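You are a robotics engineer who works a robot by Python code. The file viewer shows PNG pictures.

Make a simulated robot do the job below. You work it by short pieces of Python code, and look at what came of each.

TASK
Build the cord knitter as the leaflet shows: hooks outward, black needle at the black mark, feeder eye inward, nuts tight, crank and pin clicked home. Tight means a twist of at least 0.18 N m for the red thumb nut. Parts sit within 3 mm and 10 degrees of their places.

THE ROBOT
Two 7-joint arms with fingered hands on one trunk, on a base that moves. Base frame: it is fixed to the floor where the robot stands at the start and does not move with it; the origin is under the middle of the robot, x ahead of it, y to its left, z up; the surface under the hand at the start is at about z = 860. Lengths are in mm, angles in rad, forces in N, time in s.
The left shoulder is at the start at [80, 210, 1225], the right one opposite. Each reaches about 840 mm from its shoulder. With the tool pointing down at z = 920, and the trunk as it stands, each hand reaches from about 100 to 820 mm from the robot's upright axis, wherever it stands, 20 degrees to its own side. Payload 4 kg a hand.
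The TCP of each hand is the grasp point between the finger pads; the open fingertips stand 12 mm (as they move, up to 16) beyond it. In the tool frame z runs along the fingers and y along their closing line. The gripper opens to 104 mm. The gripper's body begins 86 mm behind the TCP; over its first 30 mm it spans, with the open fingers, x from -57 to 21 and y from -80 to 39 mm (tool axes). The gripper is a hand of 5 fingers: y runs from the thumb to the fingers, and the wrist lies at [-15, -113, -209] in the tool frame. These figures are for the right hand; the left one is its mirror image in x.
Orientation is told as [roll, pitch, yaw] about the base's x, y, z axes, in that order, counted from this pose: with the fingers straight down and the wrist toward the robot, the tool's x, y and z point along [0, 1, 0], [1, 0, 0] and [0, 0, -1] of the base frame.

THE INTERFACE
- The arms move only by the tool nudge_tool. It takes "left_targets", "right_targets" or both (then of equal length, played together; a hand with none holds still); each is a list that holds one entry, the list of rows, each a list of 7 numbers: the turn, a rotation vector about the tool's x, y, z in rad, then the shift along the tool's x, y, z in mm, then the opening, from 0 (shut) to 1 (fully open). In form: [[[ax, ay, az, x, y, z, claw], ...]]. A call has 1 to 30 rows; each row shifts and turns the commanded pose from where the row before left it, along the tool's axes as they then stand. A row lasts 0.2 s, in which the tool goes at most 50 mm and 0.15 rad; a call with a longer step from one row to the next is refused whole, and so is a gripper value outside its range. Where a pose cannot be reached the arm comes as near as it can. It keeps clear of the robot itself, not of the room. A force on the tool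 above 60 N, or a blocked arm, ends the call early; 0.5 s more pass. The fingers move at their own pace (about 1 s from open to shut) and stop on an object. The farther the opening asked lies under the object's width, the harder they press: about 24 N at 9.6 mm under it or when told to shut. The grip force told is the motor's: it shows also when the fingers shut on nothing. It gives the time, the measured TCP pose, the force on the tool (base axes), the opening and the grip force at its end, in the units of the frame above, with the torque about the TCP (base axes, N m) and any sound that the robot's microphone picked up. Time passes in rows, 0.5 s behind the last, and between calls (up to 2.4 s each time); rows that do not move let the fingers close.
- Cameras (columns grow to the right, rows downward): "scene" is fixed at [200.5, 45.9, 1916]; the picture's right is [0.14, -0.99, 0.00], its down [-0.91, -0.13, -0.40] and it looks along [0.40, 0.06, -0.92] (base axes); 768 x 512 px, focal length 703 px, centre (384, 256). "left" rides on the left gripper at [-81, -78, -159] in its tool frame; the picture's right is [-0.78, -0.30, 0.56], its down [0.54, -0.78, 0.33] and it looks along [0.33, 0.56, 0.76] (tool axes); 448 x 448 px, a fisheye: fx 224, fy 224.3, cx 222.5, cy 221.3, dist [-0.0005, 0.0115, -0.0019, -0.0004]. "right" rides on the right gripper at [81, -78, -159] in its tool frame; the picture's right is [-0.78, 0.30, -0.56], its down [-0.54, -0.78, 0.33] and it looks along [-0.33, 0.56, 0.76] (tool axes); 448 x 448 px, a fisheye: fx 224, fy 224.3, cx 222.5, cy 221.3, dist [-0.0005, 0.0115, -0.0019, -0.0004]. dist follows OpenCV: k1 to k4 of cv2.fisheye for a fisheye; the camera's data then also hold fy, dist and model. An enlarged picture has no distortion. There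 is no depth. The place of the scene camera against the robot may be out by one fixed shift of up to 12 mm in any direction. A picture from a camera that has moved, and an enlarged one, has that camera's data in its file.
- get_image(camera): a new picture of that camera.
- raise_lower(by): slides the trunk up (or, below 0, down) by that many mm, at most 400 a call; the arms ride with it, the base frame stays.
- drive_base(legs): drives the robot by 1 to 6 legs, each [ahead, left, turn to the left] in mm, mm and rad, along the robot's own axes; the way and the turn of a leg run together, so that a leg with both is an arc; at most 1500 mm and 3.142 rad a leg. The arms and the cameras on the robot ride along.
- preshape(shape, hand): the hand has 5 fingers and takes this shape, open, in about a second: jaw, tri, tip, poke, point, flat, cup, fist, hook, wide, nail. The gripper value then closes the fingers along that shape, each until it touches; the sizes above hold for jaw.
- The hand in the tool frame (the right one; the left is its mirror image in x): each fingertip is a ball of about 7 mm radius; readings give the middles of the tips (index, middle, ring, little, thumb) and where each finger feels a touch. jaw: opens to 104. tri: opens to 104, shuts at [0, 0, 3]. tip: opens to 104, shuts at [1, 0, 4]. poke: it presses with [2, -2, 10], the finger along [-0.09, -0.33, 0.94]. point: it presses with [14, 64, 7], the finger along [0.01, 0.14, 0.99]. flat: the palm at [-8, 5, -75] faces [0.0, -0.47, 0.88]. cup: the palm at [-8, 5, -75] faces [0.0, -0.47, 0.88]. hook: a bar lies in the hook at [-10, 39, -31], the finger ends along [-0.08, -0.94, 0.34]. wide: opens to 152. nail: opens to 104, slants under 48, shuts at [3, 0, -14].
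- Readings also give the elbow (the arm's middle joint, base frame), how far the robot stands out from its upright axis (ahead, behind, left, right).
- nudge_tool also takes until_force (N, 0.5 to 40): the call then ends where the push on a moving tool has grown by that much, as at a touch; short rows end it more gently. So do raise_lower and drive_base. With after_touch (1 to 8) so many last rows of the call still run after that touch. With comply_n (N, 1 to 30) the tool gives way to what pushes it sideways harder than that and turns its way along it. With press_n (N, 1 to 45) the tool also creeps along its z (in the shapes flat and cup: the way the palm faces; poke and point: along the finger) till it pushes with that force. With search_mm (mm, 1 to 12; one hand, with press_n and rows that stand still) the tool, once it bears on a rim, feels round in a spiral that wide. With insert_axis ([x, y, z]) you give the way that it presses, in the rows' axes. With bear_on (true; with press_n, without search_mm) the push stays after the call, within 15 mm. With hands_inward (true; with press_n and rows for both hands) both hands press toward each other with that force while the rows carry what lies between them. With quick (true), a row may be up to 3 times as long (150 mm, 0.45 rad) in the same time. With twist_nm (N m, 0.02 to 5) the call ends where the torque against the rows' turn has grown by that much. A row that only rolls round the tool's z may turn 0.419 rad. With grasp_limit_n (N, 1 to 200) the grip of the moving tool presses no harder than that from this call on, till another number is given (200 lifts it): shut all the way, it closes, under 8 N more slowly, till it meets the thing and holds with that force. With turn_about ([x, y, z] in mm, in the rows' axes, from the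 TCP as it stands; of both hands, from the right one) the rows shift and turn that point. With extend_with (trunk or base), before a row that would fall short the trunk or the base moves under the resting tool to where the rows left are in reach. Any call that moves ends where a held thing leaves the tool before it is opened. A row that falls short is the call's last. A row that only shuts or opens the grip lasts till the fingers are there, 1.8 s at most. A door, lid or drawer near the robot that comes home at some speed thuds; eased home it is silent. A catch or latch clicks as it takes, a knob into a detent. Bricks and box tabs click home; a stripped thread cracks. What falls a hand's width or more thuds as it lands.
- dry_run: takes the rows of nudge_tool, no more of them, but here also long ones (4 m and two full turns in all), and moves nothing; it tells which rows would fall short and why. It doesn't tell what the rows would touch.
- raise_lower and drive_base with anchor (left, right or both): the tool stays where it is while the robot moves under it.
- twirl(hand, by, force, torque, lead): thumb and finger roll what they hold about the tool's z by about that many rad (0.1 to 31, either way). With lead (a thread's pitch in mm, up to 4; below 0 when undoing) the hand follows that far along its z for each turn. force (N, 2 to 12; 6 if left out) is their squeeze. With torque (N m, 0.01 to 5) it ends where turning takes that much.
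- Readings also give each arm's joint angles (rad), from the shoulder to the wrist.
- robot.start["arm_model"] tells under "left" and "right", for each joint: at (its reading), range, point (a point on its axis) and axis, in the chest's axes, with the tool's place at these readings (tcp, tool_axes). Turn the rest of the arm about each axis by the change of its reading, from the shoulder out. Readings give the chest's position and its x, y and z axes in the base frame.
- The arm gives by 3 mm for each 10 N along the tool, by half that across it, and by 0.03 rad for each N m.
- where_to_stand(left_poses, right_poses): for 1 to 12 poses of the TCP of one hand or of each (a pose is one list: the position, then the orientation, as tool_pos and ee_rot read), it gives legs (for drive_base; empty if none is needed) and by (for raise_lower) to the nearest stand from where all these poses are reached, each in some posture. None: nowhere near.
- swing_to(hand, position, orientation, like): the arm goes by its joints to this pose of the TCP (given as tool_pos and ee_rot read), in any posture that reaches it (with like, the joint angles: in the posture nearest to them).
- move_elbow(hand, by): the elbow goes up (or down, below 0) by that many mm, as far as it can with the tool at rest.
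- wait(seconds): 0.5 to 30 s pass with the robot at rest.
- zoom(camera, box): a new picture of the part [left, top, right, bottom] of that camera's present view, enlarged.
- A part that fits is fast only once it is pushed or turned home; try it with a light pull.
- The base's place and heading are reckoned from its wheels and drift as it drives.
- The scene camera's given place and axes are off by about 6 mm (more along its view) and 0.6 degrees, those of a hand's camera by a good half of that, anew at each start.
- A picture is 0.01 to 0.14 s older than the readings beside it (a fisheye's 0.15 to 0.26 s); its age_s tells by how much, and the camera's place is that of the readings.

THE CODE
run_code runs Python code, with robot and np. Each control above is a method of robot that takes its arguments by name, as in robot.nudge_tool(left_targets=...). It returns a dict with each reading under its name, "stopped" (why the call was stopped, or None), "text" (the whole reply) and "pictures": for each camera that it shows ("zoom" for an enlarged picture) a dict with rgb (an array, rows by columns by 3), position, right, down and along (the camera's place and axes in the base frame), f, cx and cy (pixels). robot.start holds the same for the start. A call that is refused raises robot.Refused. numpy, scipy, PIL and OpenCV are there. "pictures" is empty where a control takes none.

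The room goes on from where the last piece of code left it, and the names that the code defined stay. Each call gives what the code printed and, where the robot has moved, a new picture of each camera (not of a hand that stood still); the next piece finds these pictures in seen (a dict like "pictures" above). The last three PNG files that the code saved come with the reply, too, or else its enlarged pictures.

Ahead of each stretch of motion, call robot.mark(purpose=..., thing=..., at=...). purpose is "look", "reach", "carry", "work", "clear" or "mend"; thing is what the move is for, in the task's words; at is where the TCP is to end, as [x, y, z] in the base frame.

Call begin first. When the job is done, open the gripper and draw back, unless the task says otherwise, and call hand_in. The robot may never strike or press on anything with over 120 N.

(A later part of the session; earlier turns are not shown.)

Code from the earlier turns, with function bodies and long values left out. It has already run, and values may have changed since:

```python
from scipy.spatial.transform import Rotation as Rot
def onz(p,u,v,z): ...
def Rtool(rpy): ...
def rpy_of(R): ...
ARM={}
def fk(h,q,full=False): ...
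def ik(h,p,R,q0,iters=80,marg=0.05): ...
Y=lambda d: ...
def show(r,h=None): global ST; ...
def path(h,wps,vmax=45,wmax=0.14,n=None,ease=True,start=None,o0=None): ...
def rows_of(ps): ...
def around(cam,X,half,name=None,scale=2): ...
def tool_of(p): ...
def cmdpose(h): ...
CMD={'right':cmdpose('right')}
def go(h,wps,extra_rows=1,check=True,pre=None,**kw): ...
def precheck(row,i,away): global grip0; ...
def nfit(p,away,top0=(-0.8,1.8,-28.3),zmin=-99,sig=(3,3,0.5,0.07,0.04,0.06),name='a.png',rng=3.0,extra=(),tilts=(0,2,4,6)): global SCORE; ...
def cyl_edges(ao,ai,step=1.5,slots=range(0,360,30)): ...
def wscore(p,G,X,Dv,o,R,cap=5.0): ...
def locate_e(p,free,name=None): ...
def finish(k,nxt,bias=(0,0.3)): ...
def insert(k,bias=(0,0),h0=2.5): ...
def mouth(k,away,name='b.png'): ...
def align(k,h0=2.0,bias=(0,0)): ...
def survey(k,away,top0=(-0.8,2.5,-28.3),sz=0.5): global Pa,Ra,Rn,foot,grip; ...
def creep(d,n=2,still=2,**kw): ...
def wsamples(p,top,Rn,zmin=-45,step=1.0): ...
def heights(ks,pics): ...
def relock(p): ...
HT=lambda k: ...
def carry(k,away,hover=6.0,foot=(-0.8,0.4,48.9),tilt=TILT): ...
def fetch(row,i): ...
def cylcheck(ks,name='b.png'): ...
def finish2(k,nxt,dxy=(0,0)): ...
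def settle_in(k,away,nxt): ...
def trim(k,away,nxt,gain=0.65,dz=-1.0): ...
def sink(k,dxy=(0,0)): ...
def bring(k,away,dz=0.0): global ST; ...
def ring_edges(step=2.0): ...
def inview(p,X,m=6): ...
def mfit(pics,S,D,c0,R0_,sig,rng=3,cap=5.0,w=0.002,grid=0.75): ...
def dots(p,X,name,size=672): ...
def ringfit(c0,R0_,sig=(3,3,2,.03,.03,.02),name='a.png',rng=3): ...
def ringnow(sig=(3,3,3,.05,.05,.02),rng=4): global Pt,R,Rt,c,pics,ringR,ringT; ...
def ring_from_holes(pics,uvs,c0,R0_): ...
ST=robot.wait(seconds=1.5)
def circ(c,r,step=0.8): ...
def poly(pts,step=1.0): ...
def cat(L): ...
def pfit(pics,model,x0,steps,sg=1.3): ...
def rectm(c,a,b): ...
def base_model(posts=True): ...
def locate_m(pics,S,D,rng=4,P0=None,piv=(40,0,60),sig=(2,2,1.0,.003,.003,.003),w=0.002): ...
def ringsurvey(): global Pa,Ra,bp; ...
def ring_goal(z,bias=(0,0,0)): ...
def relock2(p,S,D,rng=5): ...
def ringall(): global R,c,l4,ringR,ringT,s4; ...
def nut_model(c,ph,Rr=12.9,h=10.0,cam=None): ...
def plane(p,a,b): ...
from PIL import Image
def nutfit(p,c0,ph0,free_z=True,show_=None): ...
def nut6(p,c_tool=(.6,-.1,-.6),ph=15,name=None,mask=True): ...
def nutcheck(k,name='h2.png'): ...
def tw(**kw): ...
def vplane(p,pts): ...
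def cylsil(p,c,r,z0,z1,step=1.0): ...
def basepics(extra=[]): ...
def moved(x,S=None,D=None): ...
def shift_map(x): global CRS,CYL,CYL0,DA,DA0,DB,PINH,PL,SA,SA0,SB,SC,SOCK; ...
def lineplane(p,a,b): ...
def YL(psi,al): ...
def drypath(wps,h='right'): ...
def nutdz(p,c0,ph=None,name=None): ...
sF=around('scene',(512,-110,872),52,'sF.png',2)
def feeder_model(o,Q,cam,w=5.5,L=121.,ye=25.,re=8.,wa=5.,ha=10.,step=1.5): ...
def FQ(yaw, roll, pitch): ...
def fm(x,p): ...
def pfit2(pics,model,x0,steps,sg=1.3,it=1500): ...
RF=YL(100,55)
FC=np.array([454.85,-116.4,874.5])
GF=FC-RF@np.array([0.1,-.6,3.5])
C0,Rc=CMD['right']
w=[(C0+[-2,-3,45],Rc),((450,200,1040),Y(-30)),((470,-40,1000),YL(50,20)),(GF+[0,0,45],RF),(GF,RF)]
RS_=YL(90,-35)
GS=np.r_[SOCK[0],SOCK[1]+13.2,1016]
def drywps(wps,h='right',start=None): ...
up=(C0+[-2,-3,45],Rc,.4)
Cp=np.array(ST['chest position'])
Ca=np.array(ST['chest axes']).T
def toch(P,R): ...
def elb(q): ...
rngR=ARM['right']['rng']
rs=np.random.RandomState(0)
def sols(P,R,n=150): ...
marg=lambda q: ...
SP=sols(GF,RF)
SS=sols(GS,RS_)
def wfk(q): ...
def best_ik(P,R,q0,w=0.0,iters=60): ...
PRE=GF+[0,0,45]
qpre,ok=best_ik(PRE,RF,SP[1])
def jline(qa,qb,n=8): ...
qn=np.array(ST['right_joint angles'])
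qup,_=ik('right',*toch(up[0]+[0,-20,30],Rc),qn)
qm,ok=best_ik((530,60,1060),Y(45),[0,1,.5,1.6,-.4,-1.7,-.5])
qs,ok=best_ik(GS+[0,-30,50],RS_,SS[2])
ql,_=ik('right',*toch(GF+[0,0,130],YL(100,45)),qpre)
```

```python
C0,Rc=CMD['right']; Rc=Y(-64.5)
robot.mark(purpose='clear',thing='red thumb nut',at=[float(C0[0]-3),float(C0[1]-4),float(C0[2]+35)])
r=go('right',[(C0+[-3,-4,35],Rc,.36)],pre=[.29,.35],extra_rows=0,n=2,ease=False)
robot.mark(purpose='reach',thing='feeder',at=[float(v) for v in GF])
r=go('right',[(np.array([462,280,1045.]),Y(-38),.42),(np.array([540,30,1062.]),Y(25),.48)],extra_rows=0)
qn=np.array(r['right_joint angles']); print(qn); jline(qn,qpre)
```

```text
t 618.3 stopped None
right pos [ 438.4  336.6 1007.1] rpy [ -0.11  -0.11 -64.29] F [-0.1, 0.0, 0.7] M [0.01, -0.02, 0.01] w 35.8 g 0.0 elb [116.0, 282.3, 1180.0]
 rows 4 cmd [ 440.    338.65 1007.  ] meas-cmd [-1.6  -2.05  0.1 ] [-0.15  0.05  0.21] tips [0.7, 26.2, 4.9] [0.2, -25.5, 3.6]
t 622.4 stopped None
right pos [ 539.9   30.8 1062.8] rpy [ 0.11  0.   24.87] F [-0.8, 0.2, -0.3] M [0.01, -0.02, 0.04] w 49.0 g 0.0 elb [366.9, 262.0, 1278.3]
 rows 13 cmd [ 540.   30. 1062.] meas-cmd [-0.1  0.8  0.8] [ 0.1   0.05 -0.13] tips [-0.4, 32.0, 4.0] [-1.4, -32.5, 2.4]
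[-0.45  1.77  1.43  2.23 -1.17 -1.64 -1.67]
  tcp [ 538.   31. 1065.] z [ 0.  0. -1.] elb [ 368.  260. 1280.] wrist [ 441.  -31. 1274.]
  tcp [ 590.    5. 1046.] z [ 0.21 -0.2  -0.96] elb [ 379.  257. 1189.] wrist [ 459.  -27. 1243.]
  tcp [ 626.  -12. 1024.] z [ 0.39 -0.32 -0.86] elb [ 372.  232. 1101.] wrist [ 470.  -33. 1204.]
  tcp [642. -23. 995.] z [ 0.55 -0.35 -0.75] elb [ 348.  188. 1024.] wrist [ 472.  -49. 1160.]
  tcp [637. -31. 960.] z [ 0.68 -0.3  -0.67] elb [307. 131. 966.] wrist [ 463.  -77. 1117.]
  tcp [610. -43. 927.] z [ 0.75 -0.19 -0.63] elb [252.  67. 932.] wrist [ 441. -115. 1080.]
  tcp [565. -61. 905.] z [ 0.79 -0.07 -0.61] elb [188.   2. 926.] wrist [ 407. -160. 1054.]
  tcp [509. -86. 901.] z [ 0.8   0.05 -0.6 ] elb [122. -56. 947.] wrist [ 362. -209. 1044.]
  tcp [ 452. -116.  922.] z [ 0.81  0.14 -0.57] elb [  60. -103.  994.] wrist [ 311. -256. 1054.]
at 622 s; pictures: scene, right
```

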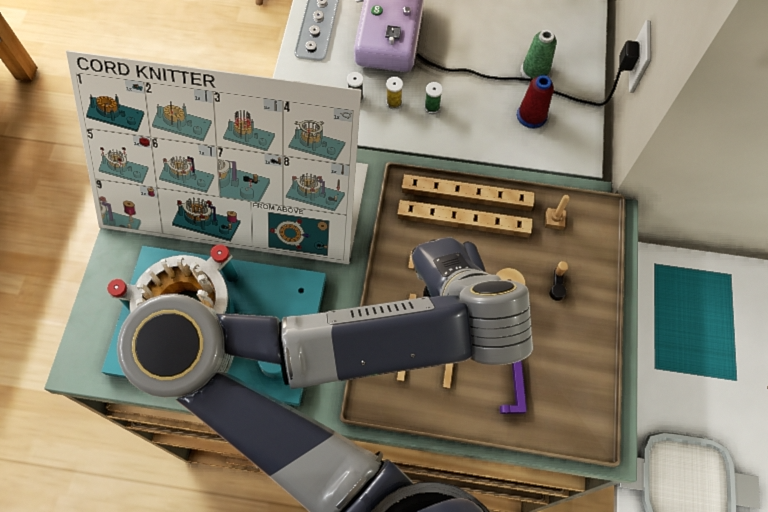

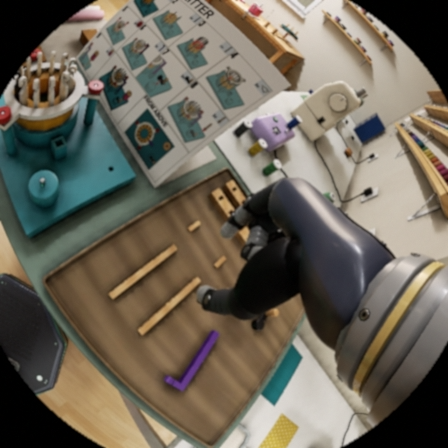

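```python
PRE=GF+[0,0,105]; RP=YL(100,50); qpre,ok=best_ik(PRE,RP,SP[1]); print(qpre,ok,marg(qpre))
HP=np.array([[0,32,4],[0,-33,3],[0,48,-30],[0,-40,-18],[-15,30,-25],[-50,20,-45],[24,35,-65],[81,-78,-159],[-15,-113,-209]],float)
lo=1e9
for t in np.linspace(0,1,41):
    P,R,ps=wfk(qn+(qpre-qn)*t); X=P+HP@R.T; lo=min(lo,X[:,2].min())
    if round(t*40)%5==0: print(P.round(),'lowest',X[X[:,2].argmin()].round(),'elb',ps[3].round())
print(lo)
```

```text
[-0.35 -0.78  1.68  1.98  1.86 -1.63 -2.29] True 0.3738605478996353
[ 538.   31. 1065.] lowest [ 567.   44. 1061.] elb [ 368.  260. 1280.]
[ 582.   14. 1037.] lowest [ 554.   -4. 1032.] elb [ 373.  261. 1186.]
[ 609.   -1. 1007.] lowest [ 586.  -23. 1001.] elb [ 361.  237. 1095.]
[619. -15. 977.] lowest [600. -42. 972.] elb [ 332.  192. 1018.]
[609. -31. 949.] lowest [596. -62. 946.] elb [289. 130. 960.]
[583. -51. 931.] lowest [594. -21. 928.] elb [236.  59. 929.]
[543. -74. 927.] lowest [549. -42. 924.] elb [178. -15. 927.]
[497. -97. 944.] lowest [498. -65. 940.] elb [121. -85. 955.]
[ 452. -116.  982.] lowest [449. -84. 979.] elb [  70. -143. 1009.]
922.9690755778008
at 622 s; pictures: none, as the robot has not moved
```

```python
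print(rpy_of(RP), np.abs(Rtool(rpy_of(RP))-RP).max())
r=robot.swing_to(hand='right',position=[float(v) for v in PRE],orientation=[float(v) for v in rpy_of(RP)],like=[float(v) for v in qpre])
show(r,'right'); print(r['right_joint angles']); CMD['right']=cmdpose('right'); print(CMD['right'])
w=[(GF+[0,0,30],RF,.48),(GF,RF,.48)]
drywps(w)
for mid in ([(GF+[0,0,70],RF,0),(np.array([500,20,1050.]),YL(95,10),0)],[(GF+[10,0,70],RF,0),(np.array([540,-20,1050.]),YL(90,10),0)],[(GF+[10,0,70],RF,0),(np.array([560,40,1060.]),YL(70,0),0)]):
    drywps(w+mid+[(GS+[0,-40,50],RS_,0),(GS+[0,0,20],RS_,0),(GS,RS_,0)])
f1=around('right',FC+[25,0,0],48,'f1.png')
```

```text
[-0.87  0.    1.75] 1.1102230246251565e-16
Traceback (most recent call last):
  File "code174", line 3, in <module>
    r=robot.swing_to(hand='right',position=[float(v) for v in PRE],orientation=[float(v) for v in rpy_of(RP)],like=[float(v) for v in qpre])
Refused: it found no way there; nothing moved
at 622 s; pictures: scene
```

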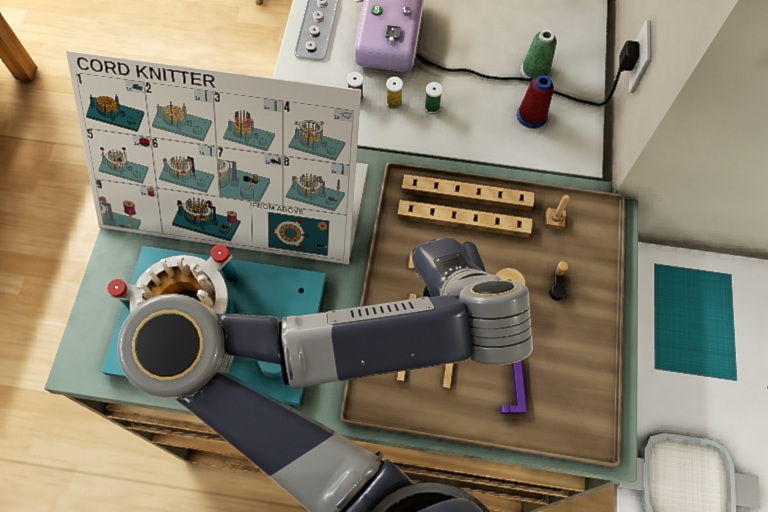

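```python
cands=[]
for dx in (0,30):
  for dz in (70,90):
    for lean in (50,40):
        P=GF+[dx,0,dz]; R=YL(100,lean); q0,ok=best_ik(P,R,SP[1],iters=25)
        for sw in (0,.3,.6):
            p,Rr=toch(P,R); q,ok=ik('right',p,Rr,q0+sw*np.array([0.1,1,0.2,0,-.7,-.4,0]))
            if not ok: continue
            T=[wfk(qn+(q-qn)*t) for t in np.linspace(0,1,21)]
            zmin=min(t[0][2] for t in T); dsp=min(np.linalg.norm(t[0]+HP@t[1].T-[638,-90,900],axis=1).min() for t in T)
            cands.append((P,R,q)); print(len(cands)-1,dx,dz,lean,sw,q,'m %.2f'%marg(q),'sink %.0f'%(P[2]-zmin),'zmin %.0f'%zmin,'spool %.0f'%dsp,elb(q).round())
```

```text
0 0 70 50 0 [-0.28 -0.71  1.58  1.93  1.77 -1.63 -2.39] m 0.37 sink 35 zmin 912 spool 56 [  70. -123.  997.]
1 0 70 50 0.3 [-0.31 -0.52  1.74  1.93  1.64 -1.83 -2.36] m 0.18 sink 39 zmin 908 spool 68 [108. -90. 962.]
2 0 70 50 0.6 [-0.35 -0.43  1.84  1.93  1.58 -1.92 -2.36] m 0.09 sink 43 zmin 904 spool 80 [128. -75. 950.]
3 0 70 40 0 [-0.44 -0.78  1.65  1.94  1.73 -1.65 -2.18] m 0.35 sink 46 zmin 900 spool 68 [  85. -157. 1010.]
4 0 70 40 0.3 [-0.49 -0.6   1.82  1.94  1.61 -1.84 -2.16] m 0.17 sink 51 zmin 895 spool 88 [ 117. -126.  974.]
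5 0 70 40 0.6 [-0.54 -0.51  1.92  1.94  1.55 -1.93 -2.16] m 0.08 sink 57 zmin 889 spool 105 [ 136. -109.  959.]
6 0 90 50 0 [-0.32 -0.74  1.64  1.96  1.81 -1.64 -2.33] m 0.36 sink 46 zmin 921 spool 62 [  72. -132. 1001.]
7 0 90 50 0.3 [-0.37 -0.55  1.8   1.96  1.69 -1.83 -2.3 ] m 0.18 sink 52 zmin 915 spool 75 [ 108. -103.  967.]
8 0 90 50 0.6 [-0.41 -0.48  1.89  1.96  1.64 -1.9  -2.29] m 0.10 sink 57 zmin 910 spool 85 [126. -91. 955.]
9 0 90 40 0 [-0.48 -0.81  1.72  1.97  1.78 -1.67 -2.12] m 0.34 sink 59 zmin 907 spool 73 [  88. -166. 1015.]
10 0 90 40 0.3 [-0.54 -0.64  1.88  1.97  1.66 -1.84 -2.1 ] m 0.16 sink 67 zmin 900 spool 94 [ 119. -138.  980.]
11 0 90 40 0.6 [-0.6  -0.56  1.98  1.97  1.61 -1.93 -2.09] m 0.08 sink 72 zmin 894 spool 110 [ 137. -124.  966.]
12 30 70 50 0 [-0.43 -0.69  1.65  1.89  1.73 -1.6  -2.35] m 0.41 sink 44 zmin 903 spool 58 [  95. -138.  991.]
13 30 70 50 0.3 [-0.48 -0.52  1.82  1.89  1.61 -1.77 -2.33] m 0.24 sink 50 zmin 896 spool 76 [ 127. -106.  961.]
14 30 70 50 0.6 [-0.51 -0.47  1.88  1.89  1.58 -1.81 -2.33] m 0.19 sink 53 zmin 893 spool 83 [136. -98. 955.]
15 30 70 40 0 [-0.59 -0.77  1.72  1.89  1.7  -1.62 -2.14] m 0.39 sink 57 zmin 889 spool 76 [ 112. -172. 1007.]
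16 30 70 40 0.3 [-0.65 -0.61  1.89  1.89  1.58 -1.79 -2.13] m 0.22 sink 66 zmin 881 spool 100 [ 139. -141.  975.]
17 30 70 40 0.6 [-0.7  -0.54  1.98  1.89  1.53 -1.85 -2.13] m 0.15 sink 71 zmin 875 spool 113 [ 152. -128.  963.]
18 30 90 50 0 [-0.47 -0.72  1.71  1.92  1.77 -1.6  -2.29] m 0.40 sink 56 zmin 911 spool 62 [  97. -148.  996.]
19 30 90 50 0.3 [-0.53 -0.56  1.88  1.92  1.66 -1.77 -2.26] m 0.24 sink 65 zmin 902 spool 80 [ 128. -119.  967.]
20 30 90 50 0.6 [-0.56 -0.51  1.94  1.92  1.62 -1.82 -2.26] m 0.19 sink 69 zmin 897 spool 90 [ 139. -110.  959.]
21 30 90 40 0 [-0.62 -0.8   1.78  1.91  1.74 -1.64 -2.08] m 0.35 sink 72 zmin 895 spool 80 [ 115. -181. 1013.]
22 30 90 40 0.3 [-0.69 -0.65  1.94  1.91  1.63 -1.79 -2.06] m 0.21 sink 81 zmin 886 spool 104 [ 142. -153.  981.]
23 30 90 40 0.6 [-0.74 -0.58  2.03  1.91  1.58 -1.86 -2.06] m 0.14 sink 87 zmin 879 spool 118 [ 156. -140.  969.]
at 622 s; pictures: none, as the robot has not moved
```

```python
cands=[]
for P,R in [(GF+[-15,0,105],YL(100,58)),(GF+[0,0,105],YL(100,60)),(GF+[10,10,115],YL(90,60)),(GF+[30,30,125],YL(85,55)),(GF+[40,50,140],YL(80,45)),(GF+[50,60,150],YL(70,35))]:
    q0,ok=best_ik(P,R,SP[1],iters=25)
    for sw in (0,.4,.8):
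        p,Rr=toch(P,R); q,ok=ik('right',p,Rr,q0+sw*np.array([0.1,1,0.2,0,-.7,-.4,0]))
        if not ok: continue
        T=[wfk(qn+(q-qn)*t) for t in np.linspace(0,1,21)]
        zmin=min(t[0][2] for t in T); u=(P-T[0][0])/np.linalg.norm(P-T[0][0]); dev=max(np.linalg.norm(np.cross(t[0]-P,u)) for t in T)
        cands.append((P,R,q)); print(len(cands)-1,P.round(),sw,q,'m %.2f'%marg(q),'sink %.0f'%(P[2]-zmin),'zmin %.0f'%zmin,'dev %.0f'%dev,elb(q).round())
```

```text
0 [ 437. -116.  982.] 0 [-0.16 -0.71  1.6   1.98  1.9  -1.67 -2.47] m 0.34 sink 44 zmin 937 dev 137 [  55. -103.  997.]
1 [ 437. -116.  982.] 0.4 [-0.22 -0.46  1.81  1.98  1.75 -1.91 -2.41] m 0.10 sink 50 zmin 931 dev 129 [111. -69. 954.]
2 [ 437. -116.  982.] 0.8 [-0.24 -0.42  1.87  1.98  1.72 -1.96 -2.4 ] m 0.05 sink 53 zmin 929 dev 128 [122. -63. 948.]
3 [ 452. -116.  982.] 0 [-0.2  -0.68  1.61  1.95  1.89 -1.65 -2.49] m 0.36 sink 45 zmin 937 dev 136 [  66. -105.  991.]
4 [ 452. -116.  982.] 0.4 [-0.26 -0.44  1.83  1.95  1.74 -1.88 -2.43] m 0.13 sink 53 zmin 929 dev 130 [119. -70. 951.]
5 [ 452. -116.  982.] 0.8 [-0.3  -0.4   1.89  1.95  1.71 -1.93 -2.43] m 0.08 sink 56 zmin 926 dev 130 [130. -64. 946.]
6 [ 462. -106.  992.] 0 [-0.03 -0.59  1.51  2.11  1.76 -1.56 -2.35] m 0.45 sink 17 zmin 975 dev 131 [ 67. -66. 976.]
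7 [ 462. -106.  992.] 0.4 [-0.05 -0.3   1.7   2.11  1.6  -1.85 -2.32] m 0.16 sink 21 zmin 971 dev 115 [138. -25. 937.]
8 [ 462. -106.  992.] 0.8 [-0.09 -0.23  1.77  2.11  1.56 -1.91 -2.32] m 0.10 sink 24 zmin 967 dev 111 [155. -17. 932.]
9 [ 482.  -86. 1002.] 0 [-0.13 -0.54  1.53  2.23  1.6  -1.49 -2.09] m 0.34 sink 7 zmin 995 dev 116 [ 84. -75. 968.]
10 [ 482.  -86. 1002.] 0.4 [-0.17 -0.26  1.7   2.23  1.46 -1.78 -2.1 ] m 0.23 sink 14 zmin 987 dev 100 [149. -28. 934.]
11 [ 482.  -86. 1002.] 0.8 [-0.2  -0.22  1.76  2.23  1.43 -1.82 -2.1 ] m 0.18 sink 18 zmin 983 dev 96 [161. -21. 931.]
12 [ 492.  -66. 1017.] 0 [-0.48 -0.61  1.73  2.32  1.46 -1.48 -1.64] m 0.25 sink 30 zmin 987 dev 95 [ 112. -128.  977.]
13 [ 492.  -66. 1017.] 0.4 [-0.57 -0.44  1.89  2.32  1.38 -1.66 -1.67] m 0.25 sink 47 zmin 970 dev 91 [147. -94. 950.]
14 [ 492.  -66. 1017.] 0.8 [-0.56 -0.44  1.88  2.32  1.39 -1.65 -1.67] m 0.25 sink 46 zmin 971 dev 91 [145. -96. 951.]
15 [ 502.  -56. 1027.] 0 [-0.8  -0.73  1.89  2.35  1.33 -1.5  -1.15] m 0.22 sink 66 zmin 960 dev 92 [ 153. -180.  997.]
16 [ 502.  -56. 1027.] 0.4 [-0.9  -0.58  2.05  2.35  1.26 -1.66 -1.2 ] m 0.22 sink 84 zmin 943 dev 102 [ 180. -147.  968.]
17 [ 502.  -56. 1027.] 0.8 [-0.92 -0.56  2.06  2.35  1.25 -1.67 -1.2 ] m 0.22 sink 86 zmin 941 dev 104 [ 183. -144.  966.]
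at 622 s; pictures: none, as the robot has not moved
```

```python
P,R,q=cands[6]
r=robot.swing_to(hand='right',position=[float(v) for v in P],orientation=[float(v) for v in rpy_of(R)],like=[float(v) for v in q])
show(r,'right'); print(r['right_joint angles']); CMD['right']=cmdpose('right'); print(CMD['right'])
w=[(GF+[0,0,30],RF,.48),(GF,RF,.48)]
drywps(w)
for mid in ([(GF+[0,0,70],RF,0),(np.array([500,20,1050.]),YL(95,10),0)],[(GF+[10,0,70],RF,0),(np.array([540,-20,1050.]),YL(90,10),0)],[(GF+[10,0,70],RF,0),(np.array([560,40,1060.]),YL(70,0),0)]):
    drywps(w+mid+[(GS+[0,-40,50],RS_,0),(GS+[0,0,20],RS_,0),(GS,RS_,0)])
f1=around('right',FC+[25,0,0],48,'f1.png')
```

```text
Traceback (most recent call last):
  File "code177", line 3, in <module>
    r=robot.swing_to(hand='right',position=[float(v) for v in P],orientation=[float(v) for v in rpy_of(R)],like=[float(v) for v in q])
Refused: it found no way there; nothing moved
at 622 s; pictures: scene
```

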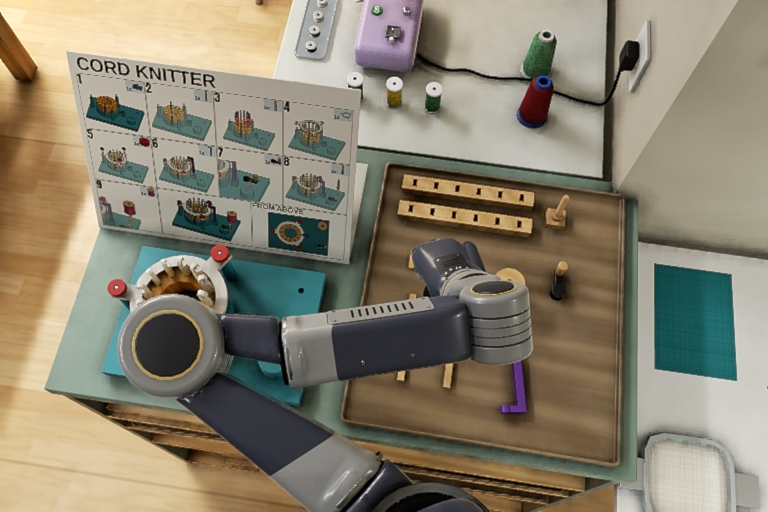

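```python
def segd(X,a,b):
    t=np.clip((X-a)@(b-a)/((b-a)@(b-a)),0,1); return np.linalg.norm(X-a-t*(b-a))
def selfd(q):
    P,R,ps=wfk(np.array(q,float)); cam=P+R@np.array([81,-78,-159.])
    return 'cam-fore %.0f cam-upper %.0f elbow-axis %.0f cam-axis %.0f'%(segd(cam,ps[3],ps[5]),segd(cam,ps[1],ps[3]),np.linalg.norm(ps[3][:2]-Cp[:2]),np.linalg.norm(cam[:2]-Cp[:2]))
for q in ([0.625,1.511,1.81,1.641,-0.942,-1.684,-2.135],[-0.84,1.641,1.78,1.536,-0.995,-1.185,-1.398],[-0.817,0.887,0.323,1.237,-0.654,-1.534,0.536],[-1.321,1.382,1.464,1.255,-2.002,-1.695,1.669],qn): print('known',selfd(q))
q=cands[6][2]
for t in np.linspace(0,1,9): print(t,selfd(qn+(q-qn)*t),elb(qn+(q-qn)*t).round())
print('pick',selfd(best_ik(GF,RF,SP[1])[0]))
pp=lambda P,R:[*map(float,P),*map(float,rpy_of(R))]
print(robot.where_to_stand(right_poses=[pp(GF,RF),pp(GS,RS_)])['text'])
for lean in (0,15,25,35,45):
    Rf=YL(100,lean); print(lean,end=' '); drywps([(np.array([560,-60,1020.]),YL(65,lean*.3),.48),(GF+[15,0,50],Rf,.48),(GF,Rf,.48)])
```

```text
known cam-fore 75 cam-upper 220 elbow-axis 497 cam-axis 522
known cam-fore 91 cam-upper 249 elbow-axis 263 cam-axis 466
known cam-fore 114 cam-upper 360 elbow-axis 228 cam-axis 524
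known cam-fore 114 cam-upper 397 elbow-axis 152 cam-axis 525
known cam-fore 55 cam-upper 154 elbow-axis 340 cam-axis 393
0.0 cam-fore 55 cam-upper 154 elbow-axis 340 cam-axis 393 [ 368.  260. 1280.]
0.125 cam-fore 57 cam-upper 166 elbow-axis 353 cam-axis 411 [ 383.  255. 1193.]
0.25 cam-fore 59 cam-upper 177 elbow-axis 345 cam-axis 423 [ 382.  229. 1108.]
0.375 cam-fore 63 cam-upper 189 elbow-axis 318 cam-axis 430 [ 363.  187. 1033.]
0.5 cam-fore 67 cam-upper 199 elbow-axis 278 cam-axis 433 [325. 134. 974.]
0.625 cam-fore 72 cam-upper 208 elbow-axis 236 cam-axis 431 [271.  76. 937.]
0.75 cam-fore 78 cam-upper 216 elbow-axis 205 cam-axis 426 [206.  20. 925.]
0.875 cam-fore 84 cam-upper 222 elbow-axis 199 cam-axis 418 [136. -29. 938.]
1.0 cam-fore 90 cam-upper 226 elbow-axis 216 cam-axis 409 [ 67. -66. 976.]
pick cam-fore 106 cam-upper 279 elbow-axis 240 cam-axis 446
legs: []
by: 0.0
0 13 right hand would fall short: row 10, 11, 12, 13 (row 10: the arm would meet the robot's body; short by 29.0 mm and 0.105 rad; another posture of the arm reaches the last pose; with extend_with the robot looks for a place from which the rows are in reach)
15 13 right hand would fall short: row 9, 10, 11, 12 (row 9: joint 6, 7 at its end (1 is at the shoulder); short by 26.0 mm and 0.087 rad; another posture of the arm reaches the last pose; with extend_with the robot looks for a place from which the rows are in reach)
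25 13 right hand would fall short: row 8, 9, 10, 11, 12 (row 8: joint 6, 7 at its end (1 is at the shoulder); short by 6.0 mm and 0.017 rad; another posture of the arm reaches the last pose; with extend_with the robot looks for a place from which the rows are in reach)
35 14 right hand would fall short: row 9, 10, 11, 12, 13, 14 (row 9: joint 6, 7 at its end (1 is at the shoulder); short by 29.0 mm and 0.14 rad; another posture of the arm reaches the last pose; with extend_with the robot looks for a place from which the rows are in reach)
45 15 right hand would fall short: row 9, 10, 11, 12, 13, 14, 15 (row 9: joint 6, 7 at its end (1 is at the shoulder); short by 20.0 mm and 0.122 rad; another posture of the arm reaches the last pose; with extend_with the robot looks for a place from which the rows are in reach)
at 622 s; pictures: scene
```

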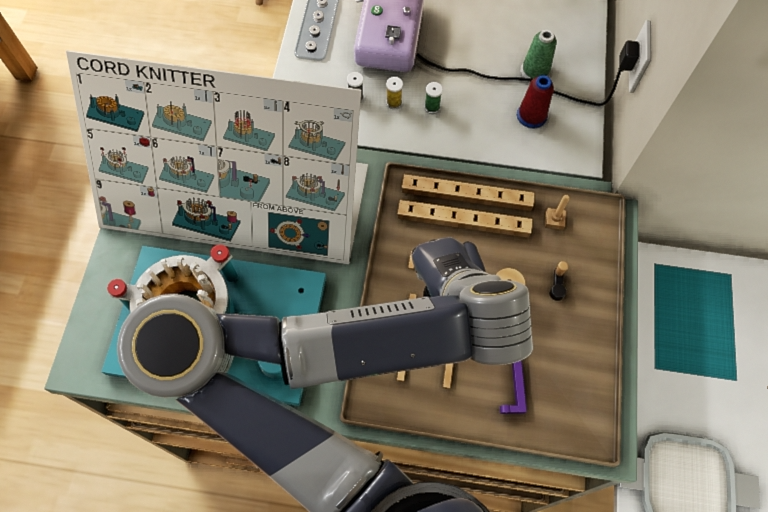

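```python
def track(q,wps):
    ps=path('right',wps,start=CMD['right'],vmax=15,wmax=.05)
    for P,R,_ in ps[1:]:
        q,ok=ik('right',*toch(P,R),q)
        if not ok: return q,False
    return q,True
def camfore(q):
    P,R,ps=wfk(q); return segd(P+R@np.array([81,-78,-159.]),ps[3],ps[5])
qt=cands[6][2]; Pt_=cands[6][0]
for P,R in [((560,-20,1040),YL(50,15)),((560,-20,1040),YL(50,30)),((560,-40,1030),YL(45,45)),((580,-40,1030),YL(60,30)),((540,-60,1020),YL(55,45)),((520,-70,1010),YL(50,55))]:
    w=[(np.array(P,float),R,.48)]; q,ok=track(qn,w); T=[q+(qt-q)*t for t in np.linspace(0,1,21)]
    print(P,q,ok,elb(q).round(),'cam-fore start %.0f min %.0f'%(camfore(q),min(camfore(x) for x in T)),'zmin %.0f'%min(wfk(x)[0][2] for x in T),end=' | '); drywps(w)
```

```text
(560, -20, 1040) [-0.2   1.67  1.53  2.14 -1.03 -1.8  -2.3 ] True [ 430.  218. 1253.] cam-fore start 82 min 81 zmin 969 | 6 every row is in reach
(560, -20, 1040) [-0.37  1.56  1.54  2.31 -0.78 -1.69 -2.41] True [ 392.  251. 1220.] cam-fore start 91 min 87 zmin 986 | 7 every row is in reach
(560, -40, 1030) [-0.56  1.33  1.72  2.44 -0.35 -1.47 -2.42] True [ 338.  273. 1157.] cam-fore start 98 min 90 zmin 992 | 8 every row is in reach
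(580, -40, 1030) [-0.15  1.56  1.59  2.17 -0.78 -1.84 -2.62] True [ 441.  208. 1222.] cam-fore start 98 min 89 zmin 978 | 8 every row is in reach
(540, -60, 1020) [-0.22  1.39  1.8   2.44 -0.34 -1.85 -2.81] True [ 423.  220. 1175.] cam-fore start 104 min 90 zmin 992 | 9 every row is in reach
(520, -70, 1010) [-0.47  1.41  1.77  2.52 -0.38 -1.61 -2.49] False [ 365.  264. 1181.] cam-fore start 96 min 90 zmin 992 | 10 right hand would fall short: row 7, 8, 9, 10 (row 7: the arm would meet the robot's body; short by 8.0 mm and 0.07 rad; the last pose is in reach with the trunk moved by 50.0 mm; with extend_with the robot looks for a place from which the rows are in reach)
at 622 s; pictures: scene
```

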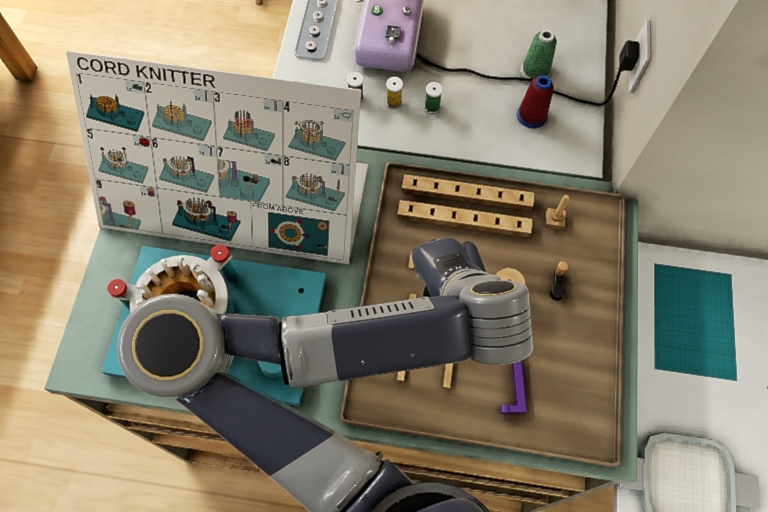

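```python
r=go('right',[(np.array([560,-25,1038.]),YL(50,33),.48)],extra_rows=0)
qn=np.array(r['right_joint angles']); print(qn,camfore(qn))
P,R,q=cands[6]; jline(qn,q)
try:
    r=robot.swing_to(hand='right',position=[float(v) for v in P],orientation=[float(v) for v in rpy_of(R)],like=[float(v) for v in q])
    show(r,'right'); print(r['right_joint angles']); CMD['right']=cmdpose('right'); print(CMD['right'])
except robot.Refused as e: print('refused',e)
```

```text
t 624.2 stopped None
right pos [ 560.3  -26.1 1038.4] rpy [-33.     0.06  49.79] F [0.7, 0.3, 0.6] M [0.01, 0.01, 0.01] w 49.0 g 0.0 elb [392.5, 253.4, 1214.0]
 rows 7 cmd [ 560.  -25. 1038.] meas-cmd [ 0.3 -1.1  0.4] [-0.05  0.04 -0.21] tips [-0.4, 32.0, 4.0] [0.7, -32.1, 2.5]
[-0.38  1.54  1.56  2.35 -0.72 -1.68 -2.45] 93.61197370112144
  tcp [ 557.  -26. 1040.] z [ 0.42 -0.35 -0.84] elb [ 390.  253. 1215.] wrist [ 406.  -47. 1223.]
  tcp [ 586.  -64. 1041.] z [ 0.53 -0.48 -0.7 ] elb [ 392.  235. 1136.] wrist [ 411.  -57. 1203.]
  tcp [ 604.  -90. 1042.] z [ 0.63 -0.54 -0.56] elb [ 379.  203. 1064.] wrist [ 412.  -72. 1181.]
  tcp [ 612. -103. 1038.] z [ 0.72 -0.53 -0.45] elb [ 350.  160. 1003.] wrist [ 406.  -91. 1159.]
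  tcp [ 606. -108. 1027.] z [ 0.8  -0.46 -0.38] elb [308. 111. 957.] wrist [ 395. -113. 1138.]
  tcp [ 587. -108. 1012.] z [ 0.86 -0.36 -0.36] elb [255.  59. 931.] wrist [ 377. -139. 1121.]
  tcp [ 554. -106.  997.] z [ 0.89 -0.23 -0.39] elb [193.  10. 925.] wrist [ 352. -166. 1110.]
  tcp [ 511. -105.  989.] z [ 0.89 -0.11 -0.44] elb [129. -33. 940.] wrist [ 322. -194. 1105.]
  tcp [ 462. -106.  992.] z [ 0.87 -0.   -0.5 ] elb [ 67. -66. 976.] wrist [ 288. -220. 1109.]
refused it found no way there; nothing moved
at 624 s; pictures: scene, right
```

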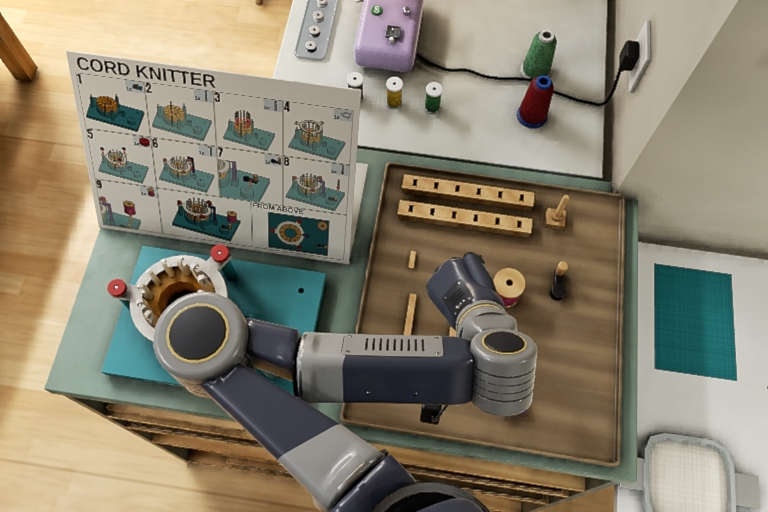

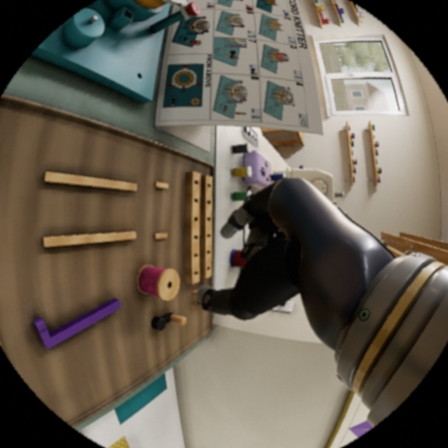

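```python
done=None
for t in (0.875,0.75,0.625,0.5):
    qq=qn+(cands[6][2]-qn)*t; P,R,_=wfk(qq)
    try:
        r=robot.swing_to(hand='right',position=[float(v) for v in P],orientation=[float(v) for v in rpy_of(R)],like=[float(v) for v in qq])
        done=t; show(r,'right'); print('t',t,qq,r['right_joint angles']); CMD['right']=cmdpose('right'); print(CMD['right']); break
    except robot.Refused as e: print(t,'refused',e)
if done:
    drywps([(GF+[20,0,80],YL(92,58),.48),(GF+[0,0,30],RF,.48),(GF,RF,.48)])
```

```text
0.875 refused it found no way there; nothing moved
0.75 refused it found no way there; nothing moved
0.625 refused it found no way there; nothing moved
t 626.0 stopped None
right pos [ 606.8 -108.4 1026.5] rpy [-67.38   9.17  64.17] F [0.2, 0.0, 0.6] M [0.0, 0.01, 0.0] w 49.0 g 0.2 elb [416.2, 176.6, 1074.7]
t 0.5 [-0.2   0.47  1.54  2.23  0.52 -1.62 -2.4 ] [-0.126, 1.04, 1.77, 2.236, 0.157, -1.827, -2.941]
(array([ 605.85, -108.  , 1027.3 ]), array([[-0.41,  0.43,  0.8 ],
       [ 0.03,  0.89, -0.46],
       [-0.91, -0.16, -0.38]]))
8 right hand would fall short: row 5, 6 (row 5: joint 6 at its end (1 is at the shoulder); short by 31.0 mm and 0.122 rad; another posture of the arm reaches the last pose; with extend_with the robot looks for a place from which the rows are in reach)
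at 626 s; pictures: scene, right
```

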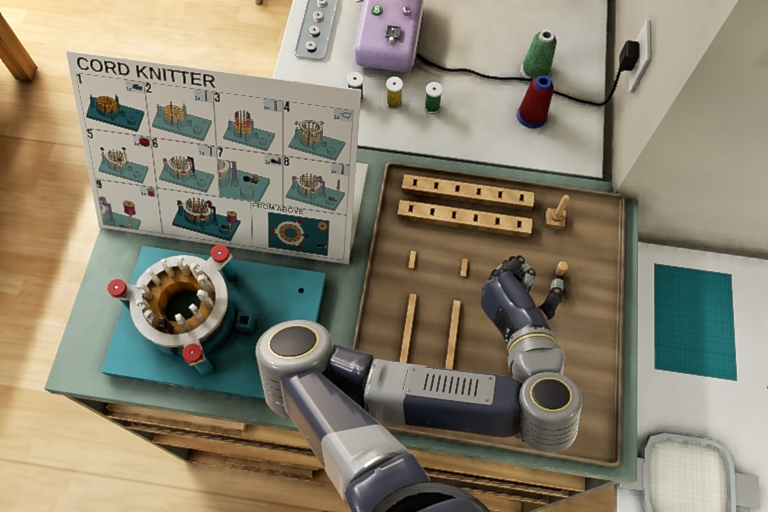

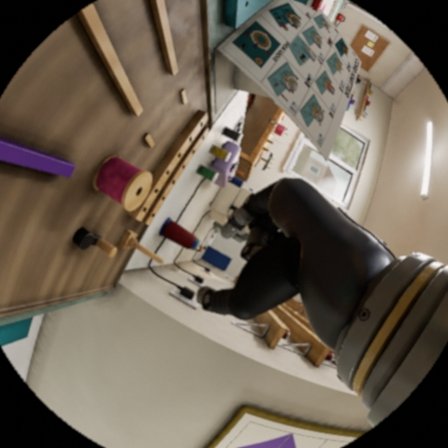

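```python
r=robot.move_elbow(hand='right',by=-150); show(r,'right'); print(r['right_joint angles']); CMD['right']=cmdpose('right'); print(CMD['right'][0])
print([l for l in r['text'].split('\n') if l.split(':')[0] not in robot.start])
w=[(GF+[20,0,80],YL(92,58),.48),(GF+[0,0,30],RF,.48),(GF,RF,.48)]
drywps(w)
for mid in ([(GF+[0,0,70],RF,0),(np.array([500,20,1050.]),YL(95,10),0)],[(GF+[10,0,70],RF,0),(np.array([540,-20,1050.]),YL(90,10),0)]):
    drywps(w+mid+[(GS+[0,-40,50],RS_,0),(GS+[0,0,20],RS_,0),(GS,RS_,0)])
```

```text
t 627.7 stopped None
right pos [ 606.4 -108.8 1026.4] rpy [-67.15   9.11  64.  ] F [1.1, 0.4, -0.3] M [0.01, 0.04, -0.02] w 49.0 g 0.1 elb [257.8, 50.7, 929.7]
[-0.073, 0.208, 1.288, 2.234, 0.654, -1.475, -2.175]
[ 605.85 -108.   1027.3 ]
[]
8 right hand would fall short: row 5, 6 (row 5: joint 6 at its end (1 is at the shoulder); short by 31.0 mm and 0.122 rad; another posture of the arm reaches the last pose; with extend_with the robot looks for a place from which the rows are in reach)
23 right hand would fall short: row 4, 5, 6, 8, 9 (row 4: joint 6 at its end (1 is at the shoulder); short by 6.0 mm and 0.017 rad; another posture of the arm reaches the last pose; with extend_with the robot looks for a place from which the rows are in reach)
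24 right hand would fall short: row 4, 5, 6 (row 4: joint 6 at its end (1 is at the shoulder); short by 6.0 mm and 0.017 rad; another posture of the arm reaches the last pose; with extend_with the robot looks for a place from which the rows are in reach)
at 628 s; pictures: scene
```

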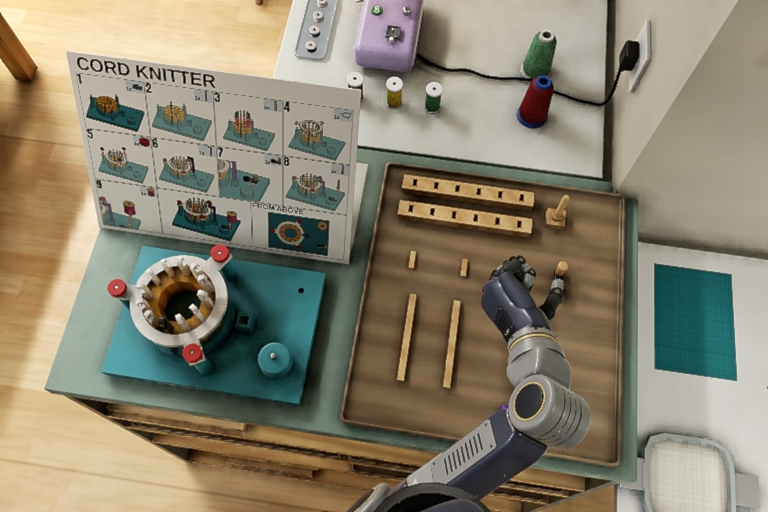

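```python
end=[(GF+[0,0,22],RF,.48),(GF,RF,.48)]
for mid in ([(GF+[60,0,75],YL(80,66))],[(GF+[40,0,55],YL(85,66))],[(GF+[70,0,60],YL(75,65))],[(GF+[30,0,45],YL(85,62))],[(GF+[80,0,50],YL(85,62))]):
    print(mid[0][0],end=' '); drywps([(p,R,.48) for p,R in mid]+end)
for lean in (55,58,60):
  for dz in (0,15,25,35):
    Rf=YL(100,lean); print(lean,dz,end=' '); drywps([(GF+[40,0,55],YL(82,66),.48),(GF+[0,0,dz],Rf,.48)])
```

```text
[ 511.98 -116.3   951.59] 8 every row is in reach
[ 491.98 -116.3   931.59] 9 every row is in reach
[ 521.98 -116.3   936.59] 9 every row is in reach
[ 481.98 -116.3   921.59] 9 every row is in reach
[ 531.98 -116.3   926.59] 8 every row is in reach
55 0 8 every row is in reach
55 15 8 every row is in reach
55 25 8 every row is in reach
55 35 8 every row is in reach
58 0 8 every row is in reach
58 15 8 every row is in reach
58 25 8 every row is in reach
58 35 8 every row is in reach
60 0 8 every row is in reach
60 15 8 every row is in reach
60 25 8 every row is in reach
60 35 8 every row is in reach
at 628 s; pictures: scene
```

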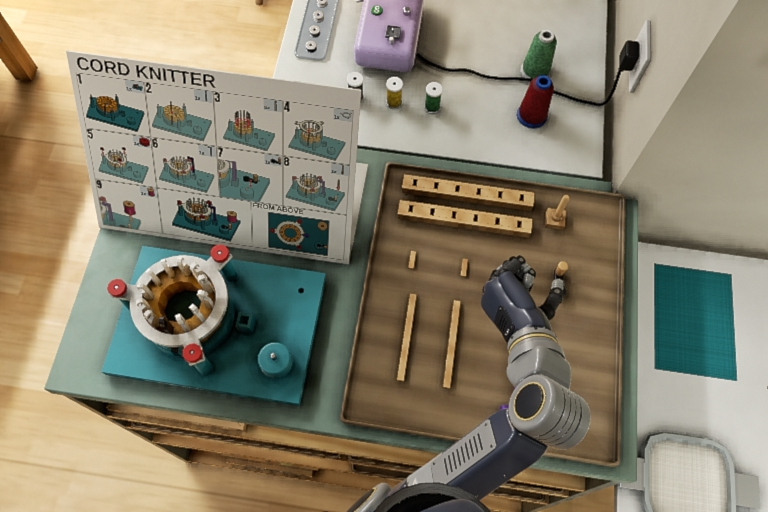

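```python
w=[(GF+[60,0,75],YL(80,66),.48)]+end
def drylong(wps,h='right'):
    P,R=CMD[h]; rows=[]
    for Q,S,o in wps:
        rows.append([*Rot.from_matrix(R.T@S).as_rotvec(),*(R.T@(np.array(Q,float)-P)),o]); P,R=np.array(Q,float),S
    print(robot.dry_run(**{h+'_targets':[[[float(v) for v in x] for x in rows]]})['text'].split('\n')[0])
fin=[(GS+[0,-25,35],RS_,0),(GS+[0,0,20],RS_,0),(GS,RS_,0)]
routes=dict(
 a=[(GF+[5,5,30],RF),((490,-20,960),YL(95,50)),((520,120,1010),YL(90,20))],
 b=[(GF+[5,5,30],RF),((500,20,950),YL(90,55)),((530,160,1000),YL(85,25))],
 c=[(GF+[5,5,30],RF),((490,40,950),YL(100,55)),((520,180,1000),YL(95,25))],
 d=[(GF+[5,5,30],RF),((500,-40,970),YL(90,50)),((540,100,1020),YL(75,10))])
for k,m in routes.items():
    print(k,end=' '); drylong(w+[(np.array(p,float),R,0) for p,R in m]+fin)
```

```text
a every row is in reach
b every row is in reach
c every row is in reach
d every row is in reach
at 628 s; pictures: scene
```

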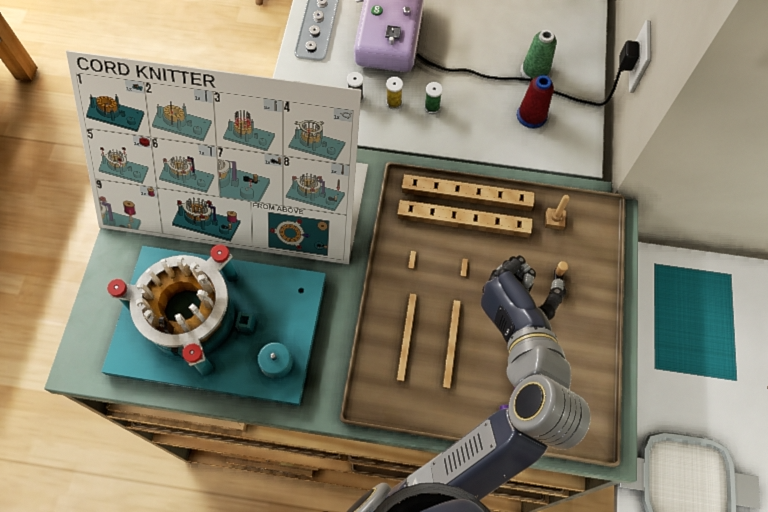

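```python
r=go('right',[(GF+[60,0,75],YL(80,66),.50),(GF+[0,0,22],RF,.52)],extra_rows=3)
print(r['right_joint angles'])
f1=around('right',FC+[10,0,0],44,'f1.png')
```

```text
t 630.7 stopped None
right pos [ 452.4 -116.1  898.8] rpy [-55.35   0.    99.87] F [0.8, 0.2, 0.5] M [0.0, 0.01, 0.01] w 52.4 g 0.0 elb [72.3, -80.5, 974.5]
 rows 11 cmd [ 451.98 -116.3   898.59] meas-cmd [0.42 0.2  0.21] [ 0.06 -0.34 -0.13] tips [0.7, 32.8, 4.3] [0.2, -33.7, 2.8]
  > right_mean force: [-0.08, -0.09, 0.17]
[-0.103, -0.59, 1.421, 1.824, 1.691, -1.646, -2.642]
at 631 s; pictures: scene, right, f1.png
```

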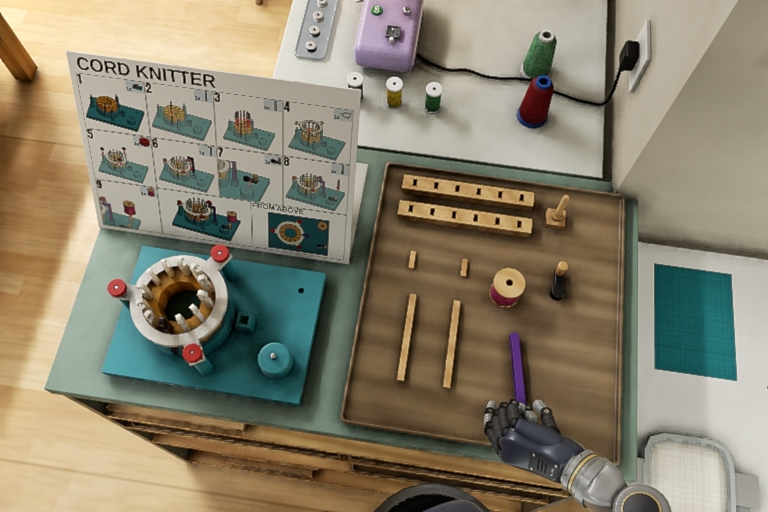

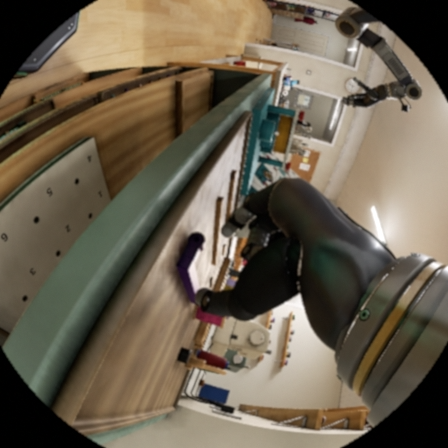

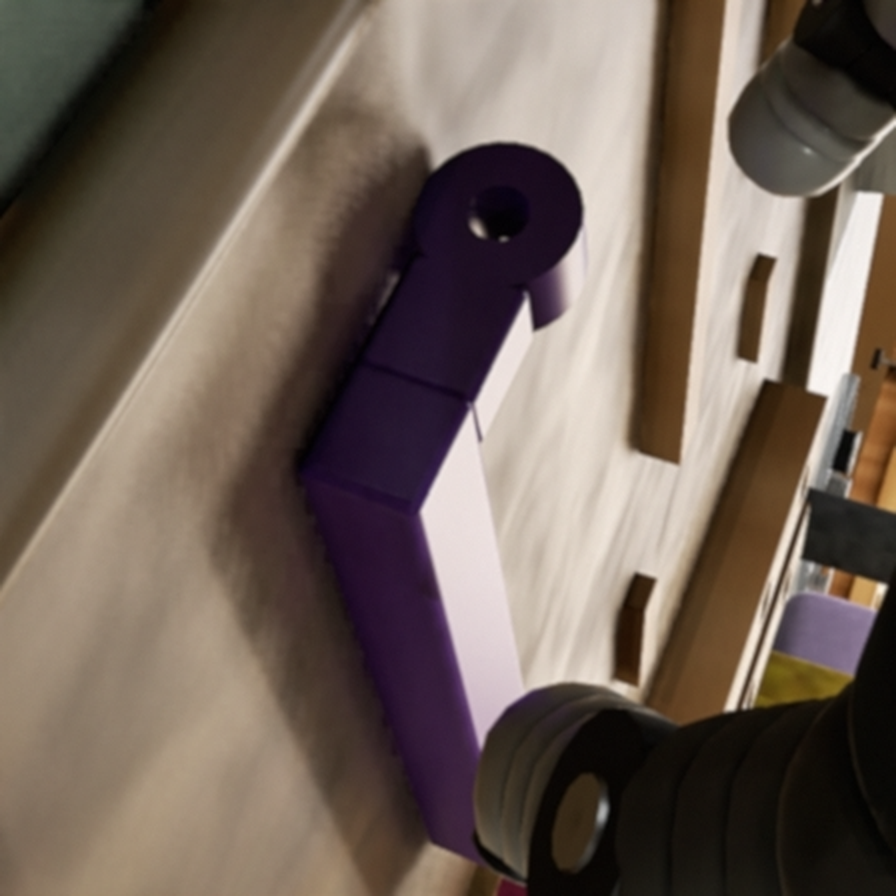

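```python
def feeder_model(o,Q,cam,w=5.6,L=121.,ye=24.5,re=8.,wa=5.3,ha=10.,rh=2.7,step=1.2,zmin=0):
    c=Q.T@(cam-o); out=[]
    def box(lo,hi,skip=None):
        lo=np.array(lo,float); hi=np.array(hi,float)
        for ax in range(3):
            a,b=[i for i in range(3) if i!=ax]
            for sa in (0,1):
                for sb in (0,1):
                    pa=(lo,hi)[sa][a]; pb=(lo,hi)[sb][b]
                    if skip is not None and ax!=skip: continue
                    if (c[a]-pa)*(2*sa-1)>0 or (c[b]-pb)*(2*sb-1)>0:
                        st=step*(2.5 if hi[ax]-lo[ax]>50 else 1)
                        t=np.arange(lo[ax]+st/2,hi[ax],st); S=np.zeros((len(t),3)); S[:,ax]=t; S[:,a]=pa; S[:,b]=pb
                        out.append((S,np.tile(np.eye(3)[ax],(len(t),1))))
    box([-w,-w,0],[w,w,L]); box([-wa,w,L-ha],[wa,ye-6,L],skip=1)
    for z,sg in ((L,1),(L-ha,-1)):
        S,D=circ(np.array([0,ye,z]),re,1.0); n=S-[0,ye,z]; m=(S[:,1]>ye-5.5)&(((c[2]-z)*sg>0)|(((c-S)*n).sum(1)>0)); out.append((S[m],D[m]))
        if (c[2]-z)*sg>0: out.append(circ(np.array([0,ye,z]),rh,1.0))
    S,D=cat(out); m=S[:,2]>=zmin; return o+S[m]@Q.T,D[m]@Q.T
x=[571.5,-108.8,872.,10,5,0.,5.6,121,24.5,8,5.3,10]; st=np.array([1,1,1,.5,3,.5,.3,1,1,.5,.3,.5])
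for sg,k in ((6,1),(3,.7),(2,.5),(1.3,.3)): x,sc=pfit2([sF,f1],fm,x,st*k,sg); print(x,sc)
xF=x; FP=tuple(x[6:])
Image.fromarray(np.hstack([dots(p,fm(x,p)[0],None,800)[:,:] for p in (sF,f1)])).save('d.png')
P,R=tool_of(f1); Q=FQ(*x[3:6])
pb=x[:3]+Q@[0,-x[6],x[7]-5]; pe=x[:3]+Q@[0,x[8]+x[9],x[7]-5]; print('back',pb,'eye end',pe,'mid',(pb+pe)/2,'P',P,CMD['right'][0])
print('rim',onz(seen['scene'] if False else sF,700,510,872))
```

```text
[ 571.44 -108.7   870.7    10.02    0.32    0.63    5.7   120.17   24.79    8.75    4.6     8.17] 1.3657609449497357
[ 570.89 -108.81  872.55    9.86    1.93   -0.22    5.62  120.25   24.97    7.96    5.48    9.34] 1.8528498712678334
[ 570.93 -108.64  872.71   10.02    1.89   -0.3     5.67  120.52   25.1     7.96    5.63    9.55] 2.154442344223034
[ 571.11 -108.62  872.74   10.01    2.07   -0.28    5.62  120.98   24.99    7.96    5.57    9.77] 2.426840362075227
back [ 457.87 -134.3   871.96] eye end [451.16 -96.34 873.36] mid [ 454.51 -115.32  872.66] P [ 452.66 -115.76  898.59] [ 451.98 -116.3   898.59]
rim [ 449.05 -209.34  872.  ]
at 631 s; pictures: d.png
```

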